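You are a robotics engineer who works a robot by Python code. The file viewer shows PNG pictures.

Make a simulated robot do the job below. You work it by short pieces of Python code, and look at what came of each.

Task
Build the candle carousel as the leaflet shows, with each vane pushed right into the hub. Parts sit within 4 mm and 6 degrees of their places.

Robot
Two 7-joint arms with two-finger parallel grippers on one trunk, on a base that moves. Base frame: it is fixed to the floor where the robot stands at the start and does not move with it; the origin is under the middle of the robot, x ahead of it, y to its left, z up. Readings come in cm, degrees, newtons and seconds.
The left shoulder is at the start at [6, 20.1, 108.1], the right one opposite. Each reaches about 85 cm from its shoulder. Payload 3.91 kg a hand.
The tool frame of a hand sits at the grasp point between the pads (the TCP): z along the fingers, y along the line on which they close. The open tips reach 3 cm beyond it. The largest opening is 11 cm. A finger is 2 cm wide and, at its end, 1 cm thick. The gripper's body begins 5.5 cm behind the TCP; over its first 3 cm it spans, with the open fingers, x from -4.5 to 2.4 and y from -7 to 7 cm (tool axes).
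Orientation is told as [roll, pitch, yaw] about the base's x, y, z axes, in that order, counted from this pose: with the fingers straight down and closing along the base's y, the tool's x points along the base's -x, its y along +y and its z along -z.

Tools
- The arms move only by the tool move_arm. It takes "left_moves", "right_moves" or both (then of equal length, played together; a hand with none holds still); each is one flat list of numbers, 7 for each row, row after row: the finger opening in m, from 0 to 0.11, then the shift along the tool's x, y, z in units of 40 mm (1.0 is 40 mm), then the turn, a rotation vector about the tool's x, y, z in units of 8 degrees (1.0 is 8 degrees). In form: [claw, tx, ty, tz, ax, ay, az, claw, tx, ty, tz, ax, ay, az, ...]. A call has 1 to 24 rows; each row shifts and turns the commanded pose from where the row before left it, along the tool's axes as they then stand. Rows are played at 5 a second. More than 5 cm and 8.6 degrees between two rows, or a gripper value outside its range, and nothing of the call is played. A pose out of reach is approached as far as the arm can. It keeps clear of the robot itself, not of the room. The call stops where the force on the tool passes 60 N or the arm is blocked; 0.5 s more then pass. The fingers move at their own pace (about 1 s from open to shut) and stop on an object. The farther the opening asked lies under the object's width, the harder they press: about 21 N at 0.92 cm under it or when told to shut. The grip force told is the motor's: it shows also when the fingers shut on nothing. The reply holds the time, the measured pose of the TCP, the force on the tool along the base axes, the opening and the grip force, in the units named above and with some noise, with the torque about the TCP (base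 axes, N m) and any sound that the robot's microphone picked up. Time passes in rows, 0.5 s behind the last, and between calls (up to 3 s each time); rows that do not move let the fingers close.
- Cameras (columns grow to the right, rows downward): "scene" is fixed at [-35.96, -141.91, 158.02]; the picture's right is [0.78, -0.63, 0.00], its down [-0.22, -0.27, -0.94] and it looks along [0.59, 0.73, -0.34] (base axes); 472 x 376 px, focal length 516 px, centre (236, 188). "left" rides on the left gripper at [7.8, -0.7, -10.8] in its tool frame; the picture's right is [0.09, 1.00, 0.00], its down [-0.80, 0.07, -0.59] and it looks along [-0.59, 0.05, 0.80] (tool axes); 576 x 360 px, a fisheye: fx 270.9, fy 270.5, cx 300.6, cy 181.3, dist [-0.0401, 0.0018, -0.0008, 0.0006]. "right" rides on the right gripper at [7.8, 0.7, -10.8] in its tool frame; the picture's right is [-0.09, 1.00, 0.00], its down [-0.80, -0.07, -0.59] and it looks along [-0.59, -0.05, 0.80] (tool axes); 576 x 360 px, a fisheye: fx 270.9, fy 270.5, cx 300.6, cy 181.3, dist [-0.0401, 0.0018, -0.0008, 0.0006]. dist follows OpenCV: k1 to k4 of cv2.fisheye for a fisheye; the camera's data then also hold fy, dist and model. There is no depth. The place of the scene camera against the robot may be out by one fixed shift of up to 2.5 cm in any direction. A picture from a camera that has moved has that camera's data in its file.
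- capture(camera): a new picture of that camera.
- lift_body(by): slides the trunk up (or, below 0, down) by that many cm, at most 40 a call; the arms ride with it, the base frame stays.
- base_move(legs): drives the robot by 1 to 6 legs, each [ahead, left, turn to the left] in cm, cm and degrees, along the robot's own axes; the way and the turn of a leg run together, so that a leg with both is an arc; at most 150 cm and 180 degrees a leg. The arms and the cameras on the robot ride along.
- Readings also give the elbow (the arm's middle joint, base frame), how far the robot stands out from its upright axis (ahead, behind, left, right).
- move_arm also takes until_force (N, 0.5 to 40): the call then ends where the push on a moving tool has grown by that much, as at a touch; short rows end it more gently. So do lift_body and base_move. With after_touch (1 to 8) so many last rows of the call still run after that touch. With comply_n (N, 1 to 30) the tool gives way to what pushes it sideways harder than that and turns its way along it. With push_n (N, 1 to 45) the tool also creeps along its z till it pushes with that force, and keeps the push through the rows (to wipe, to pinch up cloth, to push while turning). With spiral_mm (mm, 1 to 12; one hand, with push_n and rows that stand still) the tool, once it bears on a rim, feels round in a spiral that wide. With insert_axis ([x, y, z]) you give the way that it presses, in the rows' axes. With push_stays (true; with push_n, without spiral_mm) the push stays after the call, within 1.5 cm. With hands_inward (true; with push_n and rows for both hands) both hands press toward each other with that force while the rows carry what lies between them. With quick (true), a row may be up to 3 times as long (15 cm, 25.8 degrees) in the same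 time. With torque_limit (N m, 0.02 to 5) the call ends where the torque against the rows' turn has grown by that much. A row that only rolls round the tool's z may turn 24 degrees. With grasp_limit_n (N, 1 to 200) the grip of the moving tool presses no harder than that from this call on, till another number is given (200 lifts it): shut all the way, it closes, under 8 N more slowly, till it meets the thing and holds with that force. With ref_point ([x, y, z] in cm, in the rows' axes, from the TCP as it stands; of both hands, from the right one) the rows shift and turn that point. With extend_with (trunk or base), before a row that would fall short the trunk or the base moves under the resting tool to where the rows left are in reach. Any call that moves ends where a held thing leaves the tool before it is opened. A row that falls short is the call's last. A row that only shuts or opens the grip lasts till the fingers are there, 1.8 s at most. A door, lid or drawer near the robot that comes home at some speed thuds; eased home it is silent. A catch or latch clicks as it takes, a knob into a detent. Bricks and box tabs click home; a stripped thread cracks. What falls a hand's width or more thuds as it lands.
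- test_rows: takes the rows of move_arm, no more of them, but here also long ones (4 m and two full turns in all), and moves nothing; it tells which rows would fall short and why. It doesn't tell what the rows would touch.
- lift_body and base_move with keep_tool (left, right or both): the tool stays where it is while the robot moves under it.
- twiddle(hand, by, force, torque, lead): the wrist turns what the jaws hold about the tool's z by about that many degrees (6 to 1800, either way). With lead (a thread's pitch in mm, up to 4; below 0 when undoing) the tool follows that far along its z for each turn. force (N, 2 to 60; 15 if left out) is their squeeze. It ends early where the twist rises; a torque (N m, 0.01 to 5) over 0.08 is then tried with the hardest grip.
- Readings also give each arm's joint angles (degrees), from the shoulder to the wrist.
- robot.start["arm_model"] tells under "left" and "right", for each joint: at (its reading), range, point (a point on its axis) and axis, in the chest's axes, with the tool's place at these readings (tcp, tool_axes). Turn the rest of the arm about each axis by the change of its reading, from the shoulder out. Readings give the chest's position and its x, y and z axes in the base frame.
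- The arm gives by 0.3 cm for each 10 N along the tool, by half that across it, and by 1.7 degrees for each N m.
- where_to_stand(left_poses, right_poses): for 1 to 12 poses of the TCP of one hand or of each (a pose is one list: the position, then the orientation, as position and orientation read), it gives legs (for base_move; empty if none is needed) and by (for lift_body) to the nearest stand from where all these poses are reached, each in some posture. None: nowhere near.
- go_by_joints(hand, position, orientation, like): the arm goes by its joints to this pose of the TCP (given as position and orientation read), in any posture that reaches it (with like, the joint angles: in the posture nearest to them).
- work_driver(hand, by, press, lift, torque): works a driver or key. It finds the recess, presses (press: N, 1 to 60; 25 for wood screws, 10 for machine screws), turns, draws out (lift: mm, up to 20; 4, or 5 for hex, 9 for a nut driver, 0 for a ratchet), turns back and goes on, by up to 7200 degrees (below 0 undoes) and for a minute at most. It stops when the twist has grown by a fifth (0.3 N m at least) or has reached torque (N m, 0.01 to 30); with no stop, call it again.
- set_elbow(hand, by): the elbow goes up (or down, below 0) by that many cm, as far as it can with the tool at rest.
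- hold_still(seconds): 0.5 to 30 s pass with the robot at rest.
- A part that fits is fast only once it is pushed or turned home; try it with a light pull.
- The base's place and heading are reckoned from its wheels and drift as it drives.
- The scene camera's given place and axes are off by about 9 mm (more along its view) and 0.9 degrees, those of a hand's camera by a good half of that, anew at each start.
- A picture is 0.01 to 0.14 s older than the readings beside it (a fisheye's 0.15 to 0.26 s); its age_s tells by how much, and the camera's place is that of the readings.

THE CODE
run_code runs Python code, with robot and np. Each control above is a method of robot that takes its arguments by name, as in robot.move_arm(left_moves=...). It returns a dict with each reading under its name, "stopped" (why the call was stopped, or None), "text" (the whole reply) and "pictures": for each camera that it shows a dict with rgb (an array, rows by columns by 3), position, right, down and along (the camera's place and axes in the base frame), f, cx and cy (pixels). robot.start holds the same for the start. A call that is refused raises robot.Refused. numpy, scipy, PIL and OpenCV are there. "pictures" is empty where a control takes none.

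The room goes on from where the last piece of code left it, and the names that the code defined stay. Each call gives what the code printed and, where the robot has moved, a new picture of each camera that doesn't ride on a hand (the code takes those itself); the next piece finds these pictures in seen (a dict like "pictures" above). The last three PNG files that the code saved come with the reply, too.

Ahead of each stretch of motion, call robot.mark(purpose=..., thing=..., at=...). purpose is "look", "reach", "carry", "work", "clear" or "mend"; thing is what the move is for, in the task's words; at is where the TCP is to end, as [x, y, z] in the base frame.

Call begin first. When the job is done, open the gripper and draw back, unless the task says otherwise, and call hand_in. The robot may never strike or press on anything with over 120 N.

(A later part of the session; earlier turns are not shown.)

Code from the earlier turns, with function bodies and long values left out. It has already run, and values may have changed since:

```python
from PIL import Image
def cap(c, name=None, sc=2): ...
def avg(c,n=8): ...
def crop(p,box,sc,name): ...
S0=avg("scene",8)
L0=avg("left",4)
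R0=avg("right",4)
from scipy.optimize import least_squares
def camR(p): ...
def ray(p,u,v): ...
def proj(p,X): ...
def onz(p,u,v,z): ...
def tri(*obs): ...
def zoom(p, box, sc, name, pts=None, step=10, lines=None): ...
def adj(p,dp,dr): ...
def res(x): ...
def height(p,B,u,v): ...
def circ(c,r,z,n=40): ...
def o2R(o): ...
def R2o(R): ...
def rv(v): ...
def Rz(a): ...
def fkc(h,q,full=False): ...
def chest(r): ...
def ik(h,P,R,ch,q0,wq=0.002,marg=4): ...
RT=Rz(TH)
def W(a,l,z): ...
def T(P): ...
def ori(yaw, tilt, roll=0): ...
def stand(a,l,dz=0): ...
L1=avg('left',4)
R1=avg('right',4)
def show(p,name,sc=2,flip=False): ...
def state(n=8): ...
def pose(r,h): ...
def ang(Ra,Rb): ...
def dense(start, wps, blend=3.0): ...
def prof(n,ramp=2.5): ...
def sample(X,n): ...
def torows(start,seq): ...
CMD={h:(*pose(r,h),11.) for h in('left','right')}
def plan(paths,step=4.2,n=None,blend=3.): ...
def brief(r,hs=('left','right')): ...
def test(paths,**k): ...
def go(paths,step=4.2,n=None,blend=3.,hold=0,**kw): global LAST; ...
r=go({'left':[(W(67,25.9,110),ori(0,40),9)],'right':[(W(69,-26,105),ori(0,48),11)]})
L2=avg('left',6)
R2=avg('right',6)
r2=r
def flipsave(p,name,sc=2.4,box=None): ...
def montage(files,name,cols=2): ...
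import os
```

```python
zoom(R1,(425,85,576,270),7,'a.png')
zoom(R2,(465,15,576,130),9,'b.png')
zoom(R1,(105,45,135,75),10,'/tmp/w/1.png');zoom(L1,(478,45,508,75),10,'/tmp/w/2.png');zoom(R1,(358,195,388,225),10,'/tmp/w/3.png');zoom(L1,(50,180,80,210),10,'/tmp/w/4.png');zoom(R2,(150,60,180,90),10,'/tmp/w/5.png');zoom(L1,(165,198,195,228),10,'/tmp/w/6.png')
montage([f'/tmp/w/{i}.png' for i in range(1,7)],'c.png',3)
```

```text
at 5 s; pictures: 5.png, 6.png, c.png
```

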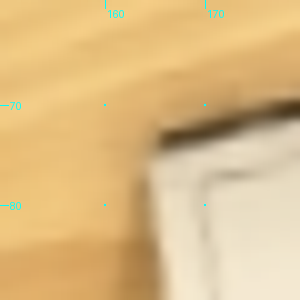

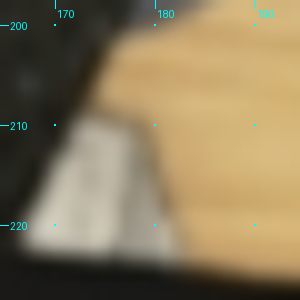

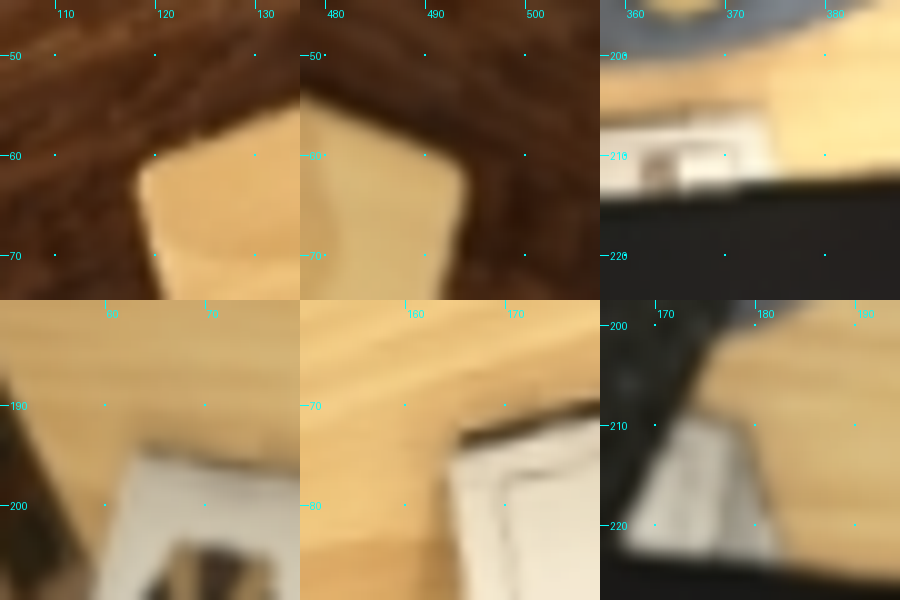

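View /workdir/runs/start0/a.png

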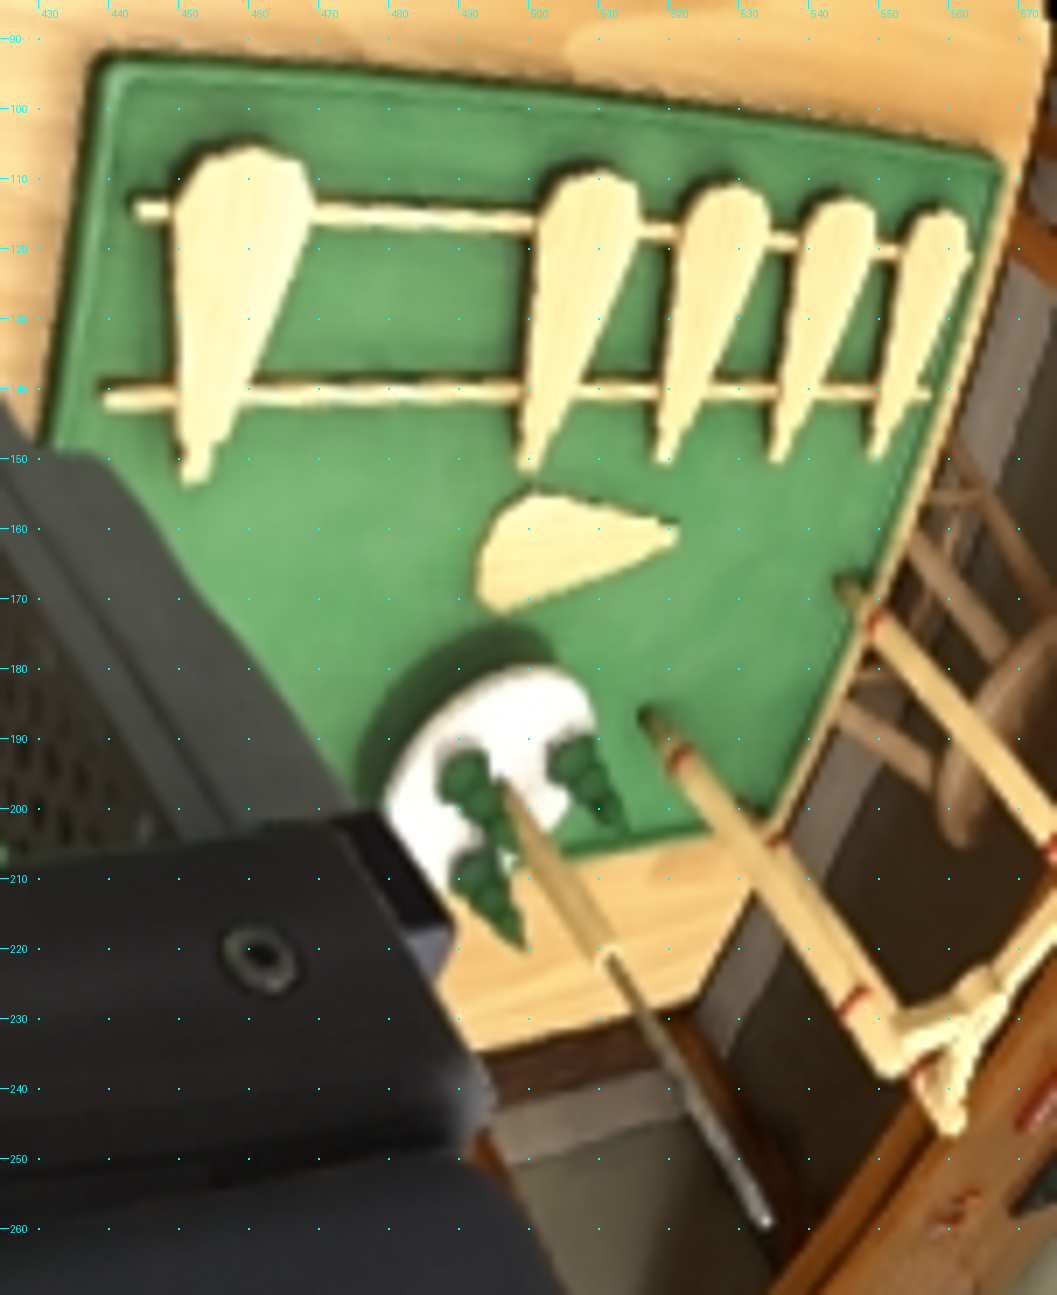

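View /workdir/runs/start0/b.png

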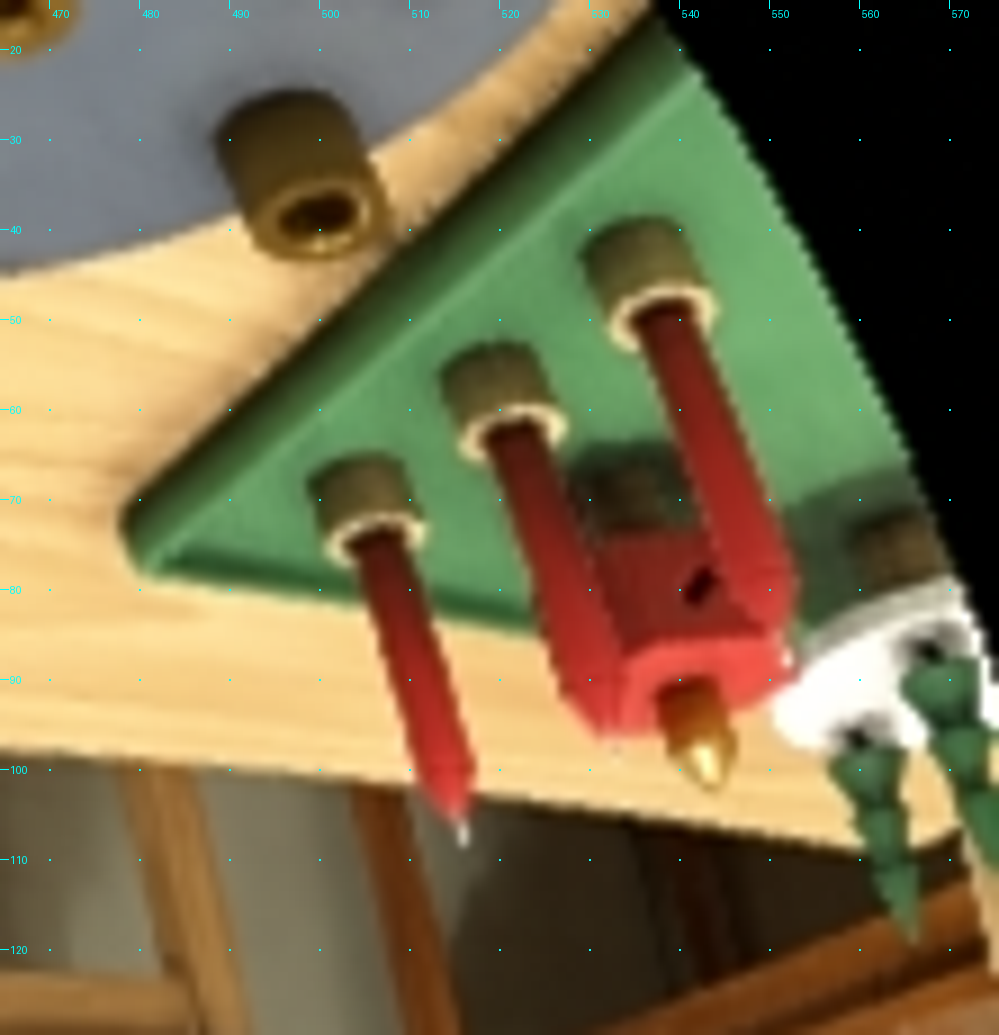

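```python
def toT(p,cam):
    q=dict(p); 
    for k in('position','right','down','along'): q[k]=T(p[k])
    q['cam']=cam; return q
V={'S':toT(S0,'scene'),'L1':toT(L1,'left'),'R1':toT(R1,'right'),'L2':toT(L2,'left'),'R2':toT(R2,'right')}
CAL={c:np.zeros(6) for c in('scene','left','right')}; DV={}
def corr(p,c=None,dv=None):
    c=CAL[p['cam']] if c is None else c
    if dv is not None: c=c+dv
    R=camR(p); q=dict(p); q['position']=p['position']+R.T@c[:3]; Rn=rv(c[3:]).T@R
    q['right'],q['down'],q['along']=Rn; return q
def C(n): return corr(V[n],None,DV.get(n))
OBS={'cN':[('R1',363.3,119),('L1',133.7,124.2),('S',240,222.6)],
'sR':[('R1',332,151.4),('L1',119.2,152),('S',265.3,225.7)],
'sL':[('R1',396,143.2),('L1',166.8,148.2),('L2',78,7),('S',245.9,212.6)],
'C':[('R1',366.5,165.9),('L2',63.4,38.3),('R2',465.3,15.5),('S',264.3,214)],
'cR':[('R1',326.5,187.4),('L1',124.6,183.5),('L2',56.5,59),('R2',386.4,28.3),('S',290,222.6)],
'sF':[('R1',366,191.3),('L2',88.7,56.5),('R2',443.6,41),('S',282.3,212.6)],
'cL':[('R1',403.8,176.7),('L1',187,185.5),('L2',113.4,37.3),('R2',499.7,38.3),('S',263.2,206.2)],
'v1t':[('L1',372,187.6),('L2',376.2,18.7),('R1',521.2,161)],
'v0t':[('L1',241.2,166.2),('R1',452,153.5),('S',238.7,200.8)],
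'v2t':[('L1',321.3,171),('R1',499.8,151.7),('S',222.5,188)],
'v3t':[('L1',360,174),('R1',519.2,150.7),('S',215.3,182)],
'v4t':[('L2',414.5,9.8),('R1',535.2,150.5),('S',208.5,177)],
'v5t':[('L2',463,25.5),('R1',549.5,150.2),('S',202.3,172)],
'rail0':[('L1',219.6,120.5),('R1',443.5,114.4)],'rail1':[('L1',222,151.3),('R1',439.2,141.7)],
'legR':[('L1',373.7,219),('L2',376.9,59.5),('R1',516.7,186.5)],
'legL':[('L2',452.5,51.7),('R1',544.5,167.3),('S',214.7,170.6)],
'rodtop':[('L2',289.7,216.5),('R1',534,259)],
'sleevetop':[('L2',295.2,121.7),('R1',511.2,221.2),('S',248.5,155)],
'treeF':[('R1',499,220.2),('R2',565.6,119),('S',256.1,162.5)],
'treeL':[('R1',512.5,202.7),('L2',320.4,92.5)],
'h1':[('L1',237.7,188.7),('L2',175.9,26.5),('R2',538.2,50)],
'h2':[('L2',185.7,48.7),('R2',521.5,62.7)],'h3':[('L2',194,66.8),('R2',506.3,74.6)],
'k3':[('L2',185.7,98.3),('R2',515.2,105.5),('S',277.5,179.5)],
'hubc':[('L1',271.3,221.7),('L2',226.3,62.3)],
'leafL':[('L2',122,62.7),('R2',437,50.8),('R1',374,206.3),('L1',178,210)],
'leafR':[('R2',164.3,74.2),('L1',63,195),('S',374.5,268.5)],
'tabR':[('R1',118.2,61.4),('S',254.5,319.8)],'tabL':[('L1',494.3,61),('S',135.5,179.3)],
'tabFL':[('L2',419,123.3),('R1',523.5,227),('S',262,160)],
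}
PT={}
def BA(extra=None,verbose=True,sv=(.05,.06)):
    names=list(OBS); cams=list(CAL); vs=[v for v in V if V[v]['cam']!='scene' and any(o[0]==v for n in names for o in OBS[n])]
    X0=[PT[n] if n in PT else tri(*[(C(v),a,b) for v,a,b in OBS[n]])[0] for n in names]
    byv={v:([i for i,n in enumerate(names) for o in OBS[n] if o[0]==v],np.array([o[1:] for n in names for o in OBS[n] if o[0]==v])) for v in V}
    def unpack(x): return dict(zip(cams,x[:18].reshape(3,6))),dict(zip(vs,x[18:18+6*len(vs)].reshape(-1,6))),x[18+6*len(vs):].reshape(-1,3)
    def res(x):
        c,d,P=unpack(x); r=[c['scene']/np.array([1.7]*3+[.6]*3),c['left']/.33,c['right']/.33]+[d[v]/np.repeat(sv,3) for v in vs]
        for v,(ii,uv) in byv.items():
            if ii: e=((proj(corr(V[v],c[V[v]['cam']],d.get(v)),P[ii])-uv)/.35).ravel(); r.append(np.sign(e)*np.sqrt(8*(np.sqrt(1+e*e/4)-1)))
        if extra: r.append(np.array(extra(dict(zip(names,P)),c)))
        return np.concatenate(r)
    s=least_squares(res,np.r_[np.ravel([CAL[c] for c in cams]),np.zeros(6*len(vs)),np.ravel(X0)])
    c,d,P=unpack(s.x); CAL.update(c);DV.update(d);PT.update(zip(names,P)); sd=np.sqrt(np.diag(np.linalg.inv(s.jac.T@s.jac))); cs,ds,Ps=unpack(sd)
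    print('cost',s.cost,'dof',len(s.fun)-len(s.x))
    for k in cams: print(k,CAL[k],'+-',cs[k])
    if verbose:
        for n,X,e in zip(names,P,Ps): print(n,X,e,' '.join(f"{v}:{np.linalg.norm(proj(C(v),X)-[a,b]):.1f}" for v,a,b in OBS[n]))
def ex(P,c):
    z=lambda a,b,s=.03:(P[a][2]-P[b][2])/s
    return [z('cN','cR'),z('cN','cL'),z('sR','sL'),z('sR','sF'),z('tabR','tabL'),z('tabR','tabFL'),z('v0t','v2t'),z('v0t','v3t'),z('v0t','v4t'),z('v0t','v5t'),z('h1','h2'),z('h1','h3'),z('legR','legL'),z('leafL','leafR')]+list(((P['cN']+P['cR']+P['cL'])/3-P['C'])[:2]/.02)+list(((P['sR']+P['sL']+P['sF'])/3-P['C'])[:2]/.02)
BA(ex)
```

```text
cost 55.425071662559255 dof 109
scene [ 0.82  1.14  1.34 -0.38 -0.42  0.23] +- [0.44 0.42 0.9  0.11 0.14 0.16]
left [ 0.31  0.28  0.62 -0.32 -0.07  0.14] +- [0.27 0.15 0.13 0.17 0.11 0.11]
right [-0.36  0.69 -0.51 -0.22  0.27 -0.24] +- [0.26 0.17 0.13 0.18 0.11 0.1 ]
cN [64.36 -9.81 88.62] [0.14 0.25 0.22] R1:0.0 L1:0.3 S:0.3
sR [ 70.49 -15.25  88.57] [0.14 0.25 0.23] R1:0.3 L1:0.2 S:0.2
sL [69.34 -3.41 88.58] [0.14 0.24 0.23] R1:0.3 L1:0.7 L2:0.2 S:0.3
C [73.37 -9.02 89.63] [0.14 0.24 0.22] R1:0.1 L2:0.0 R2:0.0 S:0.2
cR [ 78.54 -16.47  88.62] [0.16 0.25 0.23] R1:0.1 L1:0.7 L2:0.4 R2:0.5 S:0.3
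sF [80.26 -8.41 88.57] [0.16 0.25 0.23] R1:0.3 L2:0.1 R2:0.3 S:0.3
cL [77.21 -0.75 88.61] [0.15 0.24 0.22] R1:0.2 L1:0.9 L2:0.1 R2:0.3 S:0.2
v1t [76.17 35.06 86.65] [0.21 0.32 0.29] L1:0.1 L2:0.1 R1:0.1
v0t [72.86 10.21 87.45] [0.16 0.26 0.24] L1:0.2 R1:0.4 S:0.3
v2t [72.68 24.5  87.45] [0.16 0.29 0.24] L1:0.0 R1:0.1 S:0.2
v3t [72.6  31.68 87.45] [0.17 0.31 0.24] L1:0.3 R1:0.3 S:0.1
v4t [72.53 38.76 87.45] [0.17 0.33 0.24] L2:0.1 R1:0.1 S:0.3
v5t [72.41 45.89 87.45] [0.17 0.37 0.24] L2:0.1 R1:0.2 S:0.4
rail0 [64.25  6.6  87.06] [0.16 0.25 0.27] L1:0.1 R1:0.1
rail1 [70.21  6.7  87.08] [0.16 0.25 0.27] L1:0.1 R1:0.1
legR [84.82 37.79 86.36] [0.24 0.34 0.27] L1:0.5 L2:0.4 R1:0.2
legL [78.86 48.18 86.36] [0.22 0.4  0.27] L2:0.1 R1:0.4 S:0.3
rodtop [ 84.35  26.18 110.17] [0.18 0.28 0.14] L2:0.0 R1:0.1
sleevetop [84.4  26.14 98.59] [0.18 0.29 0.19] L2:0.1 R1:0.1 S:0.1
treeF [87.46 25.82 95.03] [0.25 0.39 0.24] R1:0.2 R2:0.1 S:0.4
treeL [83.33 29.02 94.6 ] [0.23 0.3  0.22] R1:2.4 L2:0.5
h1 [78.09  9.32 87.67] [0.15 0.25 0.23] L1:0.7 L2:0.1 R2:0.5
h2 [83.09  9.37 87.66] [0.17 0.26 0.23] L2:0.0 R2:0.1
h3 [87.95  9.39 87.66] [0.19 0.26 0.23] L2:0.5 R2:0.4
k3 [88.11  9.42 93.47] [0.17 0.26 0.21] L2:0.1 R2:0.0 S:0.3
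hubc [83.6  16.1  90.18] [0.33 0.27 0.32] L1:0.3 L2:0.2
leafL [86.95 -5.67 85.81] [0.18 0.25 0.24] L2:0.4 R2:0.5 R1:0.9 L1:0.4
leafR [ 87.64 -47.3   85.81] [0.21 0.34 0.24] R2:0.3 L1:0.2 S:0.2
tabR [ 47.52 -54.37  85.32] [0.22 0.37 0.25] R1:0.1 S:0.1
tabL [46.11 54.16 85.32] [0.21 0.44 0.26] L1:0.1 S:0.3
tabFL [105.35  55.25  85.32] [0.38 0.46 0.26] L2:0.1 R1:0.6 S:0.5
at 5 s; pictures: none, as the robot has not moved
```

```python
NOM={}
for h,p in(('left',L2),('right',R2)):
    P,R=pose(r2,h); NOM[h]=(R.T@(p['position']-P),camR(p)@R); print(h,NOM[h][0],NOM[h][1].round(4).tolist())
    P,R=pose(robot.start,h); p={'left':L0,'right':R0}[h]; print(h,R.T@(p['position']-P),(camR(p)@R).round(4).tolist())
def toolcam(h,p,c=None):
    q=dict(p); q['position']=NOM[h][0]; q['right'],q['down'],q['along']=NOM[h][1]; q['cam']=h; return corr(q,c)
def tips(w): return [[x,y*w/2,3] for x in(1,-1) for y in(1,-1)]
k=0
for h,p,w,bs in[('left',L1,11,[(170,118,215,178),(370,130,415,190)]),('left',L2,9.03,[(185,118,230,178),(355,130,400,190)]),('right',R1,11,[(195,128,240,188),(385,115,430,175)]),('right',R2,11,[(195,128,240,188),(385,115,430,175)])]:
    for b in bs:
        q=toolcam(h,p); q['rgb']=(255*(p['rgb']/255.)**.6).astype(np.uint8)
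        k+=1; zoom(q,b,8.5,f'/tmp/w/{k}.png',pts=tips(w))
montage([f'/tmp/w/{i}.png' for i in range(1,9)],'a.png',4)
_save=Image.Image.save
def zoomim(*a,**k):
    box={}
    Image.Image.save=lambda s,*x,**y: box.update(im=s)
    try: zoom(a[0],a[1],a[2],None,**k)
    finally: Image.Image.save=_save
    return box['im']
def mont(ims,name,cols=2):
    w=max(i.width for i in ims);h=max(i.height for i in ims)
    M=Image.new('RGB',(w*cols,h*((len(ims)+cols-1)//cols)))
    for k,i in enumerate(ims): M.paste(i,((k%cols)*w,(k//cols)*h))
    M.save(name)
```

```text
left [  7.98  -0.85 -10.73] [[0.0862, 0.9963, -0.0021], [-0.801, 0.068, -0.5948], [-0.5925, 0.053, 0.8039]]
left [  8.05  -0.57 -10.97] [[0.0871, 0.9962, 0.0027], [-0.8004, 0.0716, -0.5952], [-0.5931, 0.0496, 0.8036]]
right [  7.78   0.86 -10.72] [[-0.0895, 0.996, 0.0002], [-0.8006, -0.0718, -0.5949], [-0.5925, -0.0534, 0.8038]]
right [  7.72   0.84 -10.73] [[-0.0869, 0.9962, 0.0025], [-0.8014, -0.0684, -0.5942], [-0.5917, -0.0536, 0.8043]]
at 5 s; pictures: 7.png, 8.png, a.png
```

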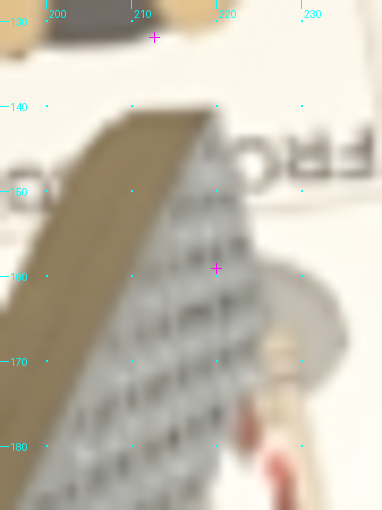

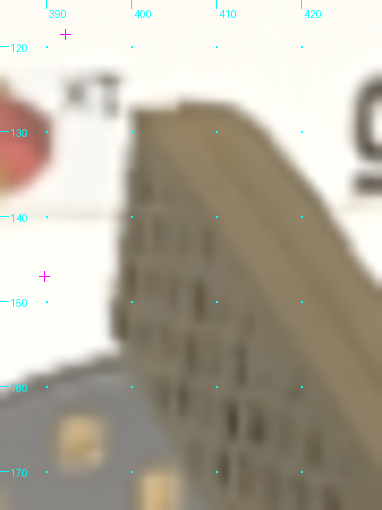

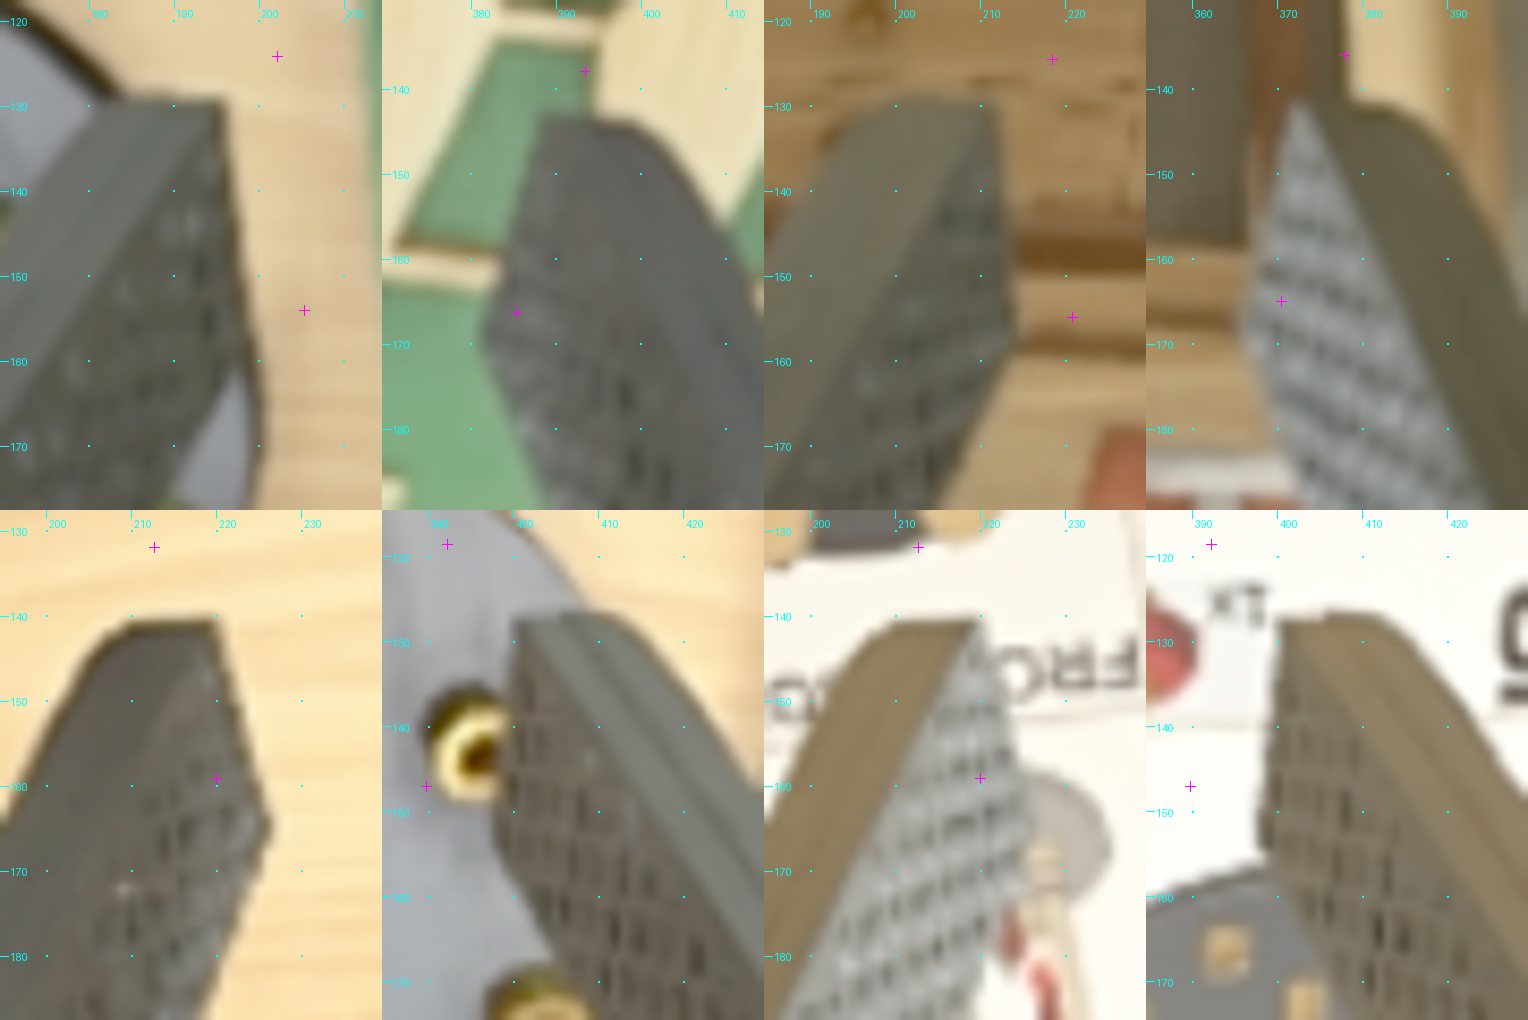

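```python
s5,c5,sp,cp_=np.sin(np.radians(5)),np.cos(np.radians(5)),np.sin(np.radians(36.5)),np.cos(np.radians(36.5))
for h,sg in(('left',1),('right',-1)):
    rt=np.array([sg*s5,c5,0]); al=np.array([-sp*c5,sg*sp*s5,cp_]); NOM[h]=(np.array([7.82,-sg*.685,-10.79]),np.array([rt,np.cross(al,rt),al]))
def toolpose(p):
    h=p['cam']; R=camR(p).T@NOM[h][1]; return p['position']-R@NOM[h][0],R
FING=[('left',11,[(388.3,143),(196,129.2),(380.7,168.5),(198.8,158)]),('left',9,[(372.5,141),(212,129.7),(365.3,167),(214.7,157.5)]),('right',11,[(399.8,127.2),(219.8,140.3),(397.2,154.3),(226.7,165)])]
OBS['_f']=[]; PT['_f']=np.array([1.,0,3]); OBS['treeL']=[('R1',512.5,202.7),('L2',320.4,92.5)]; del OBS['treeL']
def exf(P,c):
    hx,dy,z=P['_f']; r=[(hx-1)/.1,dy/.08,(z-3)/.05]
    for h,w,uv in FING:
        r+=list(((proj(toolcam(h,V['L2'] if h=='left' else V['R2'],c[h]),[[x*hx,y*(w/2+dy),z] for x in(1,-1) for y in(1,-1)])-uv)/.5).ravel())
    return r
def ex2(P,c): return ex(P,c)+exf(P,c)
BA(ex2,sv=(.03,.04)); print(np.round(exf(PT,CAL),1)); print(DV)
for v in('L1','L2','R1','R2'):
    P,R=toolpose(V[v]); print(v,P,R2o(R))
```

```text
cost 60.22056358572584 dof 132
scene [ 0.65  1.78 -0.27 -0.35 -0.4   0.27] +- [0.36 0.36 0.53 0.11 0.11 0.15]
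left [ 0.55 -0.07  0.44 -0.27 -0.09  0.23] +- [0.03 0.05 0.08 0.15 0.09 0.06]
right [-0.7   0.25 -0.67 -0.21  0.26 -0.2 ] +- [0.03 0.06 0.08 0.16 0.08 0.06]
cN [ 64.14 -10.    88.  ] [0.1  0.06 0.07] R1:0.0 L1:0.2 S:0.3
sR [ 70.33 -15.49  87.96] [0.11 0.06 0.07] R1:0.4 L1:0.2 S:0.2
sL [69.19 -3.51 87.96] [0.11 0.06 0.07] R1:0.3 L1:0.8 L2:0.2 S:0.3
C [73.25 -9.18 89.03] [0.11 0.04 0.07] R1:0.2 L2:0.1 R2:0.2 S:0.2
cR [ 78.48 -16.7   88.  ] [0.12 0.05 0.07] R1:0.3 L1:0.7 L2:0.5 R2:0.7 S:0.2
sF [80.23 -8.56 87.95] [0.13 0.06 0.07] R1:0.4 L2:0.0 R2:0.2 S:0.2
cL [77.16 -0.82 87.99] [0.12 0.06 0.07] R1:0.3 L1:0.9 L2:0.1 R2:0.3 S:0.3
v1t [76.11 35.4  86.06] [0.19 0.11 0.2 ] L1:0.4 L2:0.2 R1:0.2
v0t [72.77 10.29 86.82] [0.13 0.07 0.1 ] L1:0.2 R1:0.3 S:0.3
v2t [72.6  24.77 86.82] [0.13 0.08 0.1 ] L1:0.0 R1:0.1 S:0.1
v3t [72.53 32.05 86.82] [0.14 0.1  0.1 ] L1:0.3 R1:0.4 S:0.1
v4t [72.47 39.16 86.82] [0.13 0.09 0.1 ] L2:0.2 R1:0.2 S:0.2
v5t [72.36 46.39 86.81] [0.14 0.12 0.1 ] L2:0.0 R1:0.2 S:0.4
rail0 [64.05  6.63 86.4 ] [0.13 0.06 0.14] L1:0.1 R1:0.1
rail1 [70.09  6.73 86.42] [0.14 0.07 0.14] L1:0.1 R1:0.1
legR [84.86 38.15 85.77] [0.21 0.12 0.16] L1:0.8 L2:0.5 R1:0.2
legL [78.85 48.65 85.77] [0.18 0.18 0.16] L2:0.1 R1:0.4 S:0.3
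rodtop [ 84.35  26.37 109.83] [0.13 0.06 0.06] L2:0.1 R1:0.1
sleevetop [84.42 26.34 98.12] [0.14 0.06 0.08] L2:0.1 R1:0.1 S:0.2
treeF [87.59 26.12 94.45] [0.22 0.28 0.14] R1:0.2 R2:0.1 S:0.4
h1 [78.08  9.36 87.03] [0.12 0.06 0.07] L1:0.7 L2:0.1 R2:0.6
h2 [83.12  9.4  87.03] [0.14 0.07 0.07] L2:0.0 R2:0.0
h3 [88.03  9.42 87.03] [0.15 0.07 0.07] L2:0.5 R2:0.4
k3 [88.19  9.44 92.9 ] [0.13 0.07 0.08] L2:0.2 R2:0.1 S:0.3
hubc [83.53 16.25 89.68] [0.31 0.09 0.25] L1:0.2 L2:0.1
leafL [87.   -5.79 85.15] [0.14 0.06 0.08] L2:0.4 R2:0.5 R1:0.9 L1:0.5
leafR [ 87.64 -47.79  85.14] [0.17 0.12 0.09] R2:0.4 L1:0.5 S:0.3
tabR [ 47.07 -55.03  84.71] [0.14 0.14 0.12] R1:0.1 S:0.1
tabL [45.73 54.85 84.71] [0.13 0.19 0.12] L1:0.2 S:0.4
tabFL [105.63  55.78  84.71] [0.31 0.24 0.12] L2:0.1 R1:0.6 S:0.5
_f [0.94 0.07 2.96] [0.01 0.03 0.05] 
[-0.6  0.9 -0.8 -0.1 -0.9 -0.4  0.1  0.2  1.1  0.9 -2.3 -0.5 -0.5 -0.1 -0.   0.5  1.6 -0.3  0.3  0.1  1.1  0.4 -0.4 -0.5 -1.2 -0.2  0.4]
{'L1': array([-0.02, -0.  ,  0.01,  0.01, -0.04, -0.01]), 'R1': array([ 0.02,  0.01,  0.01, -0.02,  0.  ,  0.02]), 'L2': array([ 0.03,  0.02, -0.  , -0.02,  0.04, -0.  ]), 'R2': array([-0.02, -0.01, -0.02,  0.01,  0.  , -0.03])}
L1 [ 53.05  18.65 116.57] [0.15 0.01 0.44]
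L2 [ 66.62  25.86 109.82] [  0.17 -39.89  -0.07]
R1 [ 53.28 -19.33 118.54] [-0.03 -0.13  0.17]
R2 [ 68.93 -26.   104.82] [  0.14 -47.81  -0.  ]
at 5 s; pictures: none, as the robot has not moved
```

```python
def snap(name,h,n=5):
    V[name]=toT(avg(h,n),h); return C(name)
def sync(h):
    p=toT(robot.capture(camera=h)['pictures'][h],h); P,R=toolpose(p); return RT@P,RT@R
for h in('left','right'):
    P,R=sync(h); CMD[h]=(P,R,CMD[h][2])
pa={'left':[(W(77.5,26.35,100.9),ori(0,60),4.5)],'right':[(W(71,-26,97.5),ori(25,55),11)]}
test(pa)
robot.mark(purpose="reach",thing="spindle",at=list(W(83.5,26.35,97.4)))
r=go(pa)
for h,n in(('left','L3'),('right','R3')):
    snap(n,h); P,R=toolpose(V[n]); print(h,P,P-T(CMD[h][0]),R2o(R))
zoom(C('L3'),(0,0,576,260),2.6,'a.png',pts=[PT[k] for k in PT if k!='_f'],step=20)
zoom(C('R3'),(0,0,576,260),2.6,'b.png',pts=[PT[k] for k in PT if k!='_f'],step=20)
```

```text
6 every row is in reach
t 7.9 stopped: None
left T [ 77.68  26.46 100.98] err [0.18 0.11 0.08] dR [-0.4  -0.1  -0.39] F [-0.04 -0.63 -0.4 ] M [ 0.02 -0.05 -0.01] w 4.48 0.0 q [   0.   34.    3.  112. -154.   29.  140.]
right T [ 71.08 -26.13  97.41] err [ 0.08 -0.13 -0.09] dR [ 0.08 -0.18  0.1 ] F [-0.29 -0.08  0.1 ] M [0.02 0.01 0.02] w 11.02 0.1 q [ 76.  45.  65. 109. -50.  10. -23.]
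["left joints allow a turn about the tool's z of: [330.0, -140.0]", "right joints allow a turn about the tool's z of: [300.0, -170.0]"]
left [ 77.47  26.5  101.11] [-0.03  0.15  0.21] [ -0.81 -60.1    0.36]
right [ 71.06 -26.03  97.47] [ 0.06 -0.03 -0.03] [ -0.05 -55.12  25.19]
at 8 s; pictures: scene, a.png, b.png
```

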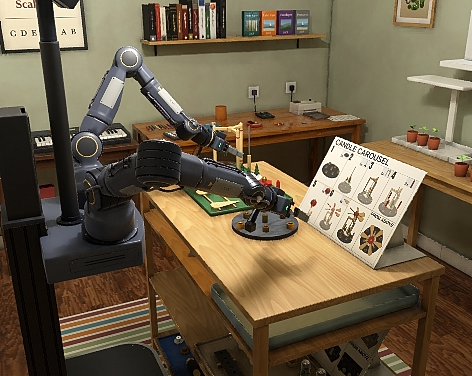

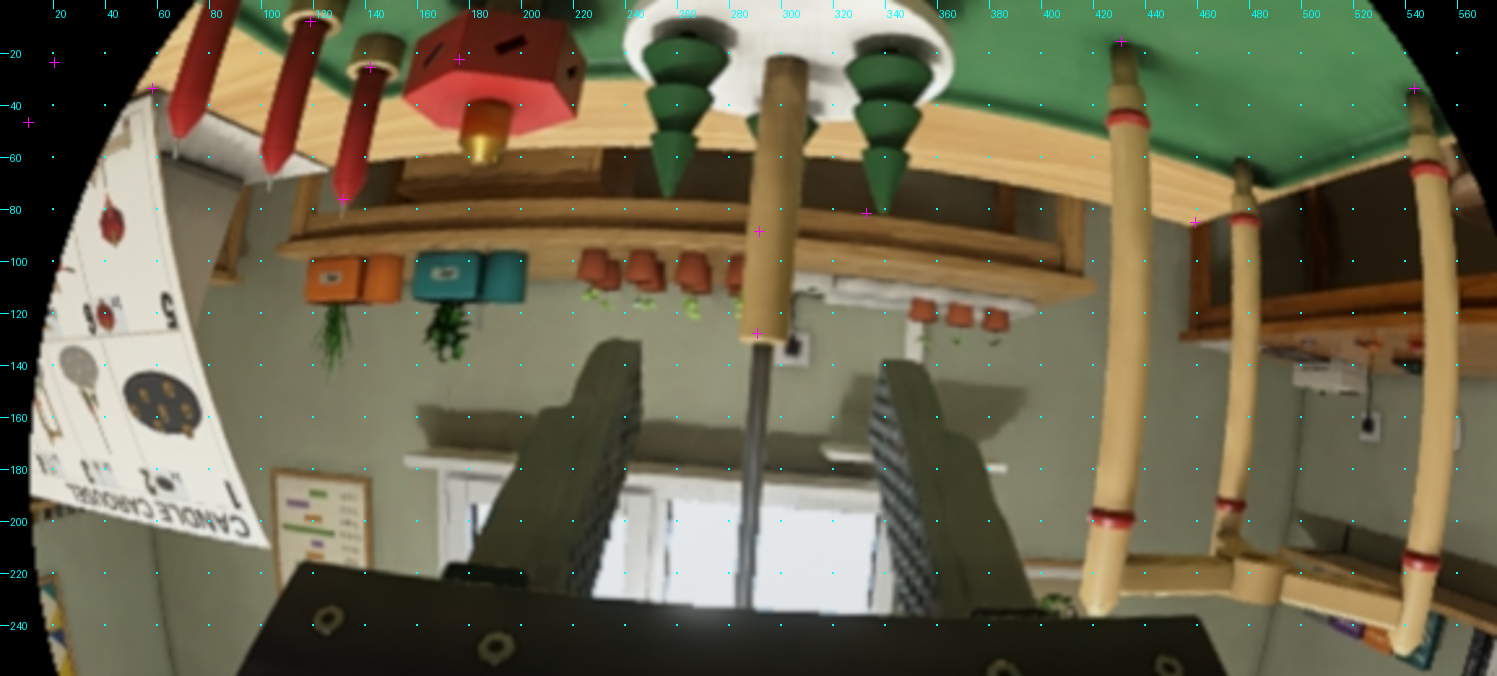

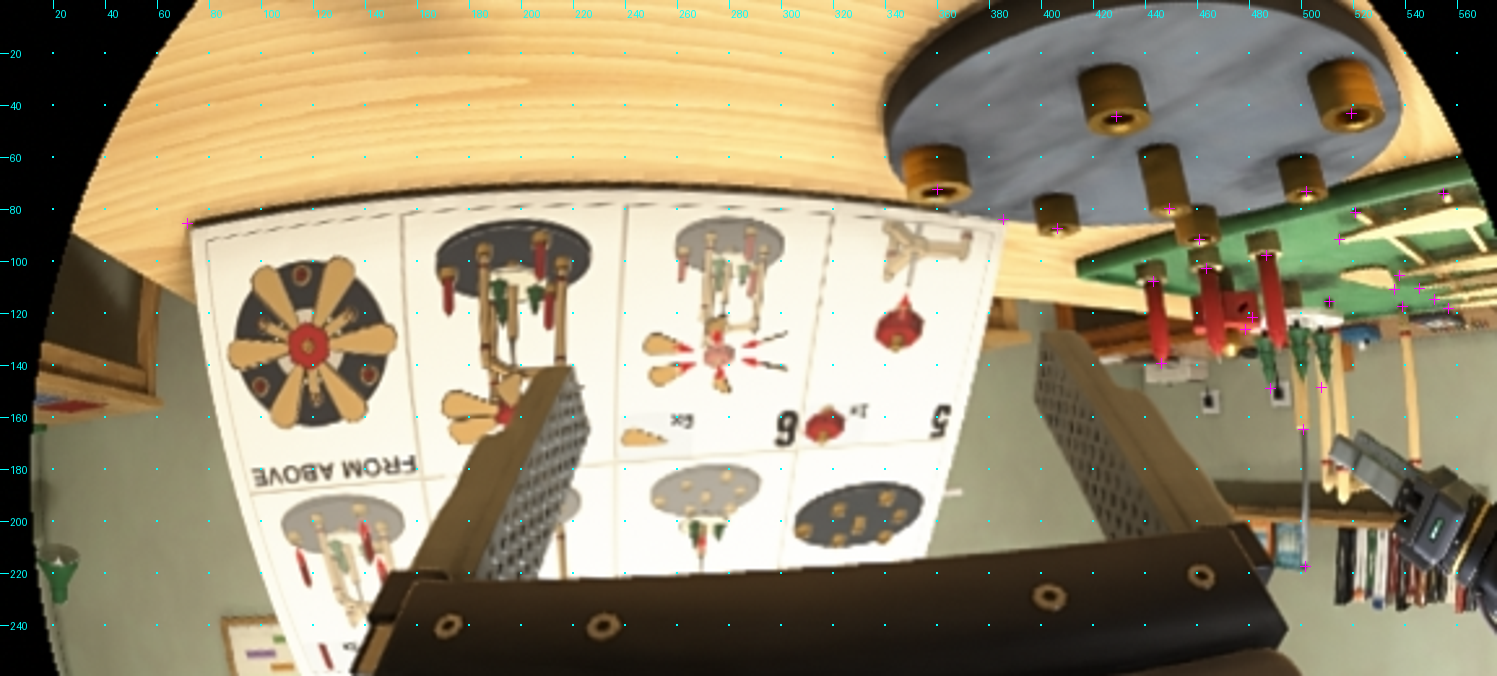

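```python
for h,n in(('left','L3'),('right','R3')):
    snap(n,h); P,R=toolpose(V[n]); print(h,P,P-T(CMD[h][0]),R2o(R))
pts=[PT[k] for k in PT if k not in('_f','treeL')]
zoom(C('L3'),(40,0,360,150),4.8,'a.png',pts=pts)
zoom(C('R3'),(330,0,576,230),6,'b.png',pts=pts)
zoom(C('L3'),(400,0,576,260),5,'c.png',pts=pts)
```

```text
left [ 77.47  26.5  101.11] [-0.03  0.15  0.21] [ -0.81 -60.1    0.36]
right [ 71.06 -26.03  97.47] [ 0.06 -0.03 -0.03] [ -0.05 -55.12  25.19]
at 8 s; pictures: a.png, b.png, c.png
```

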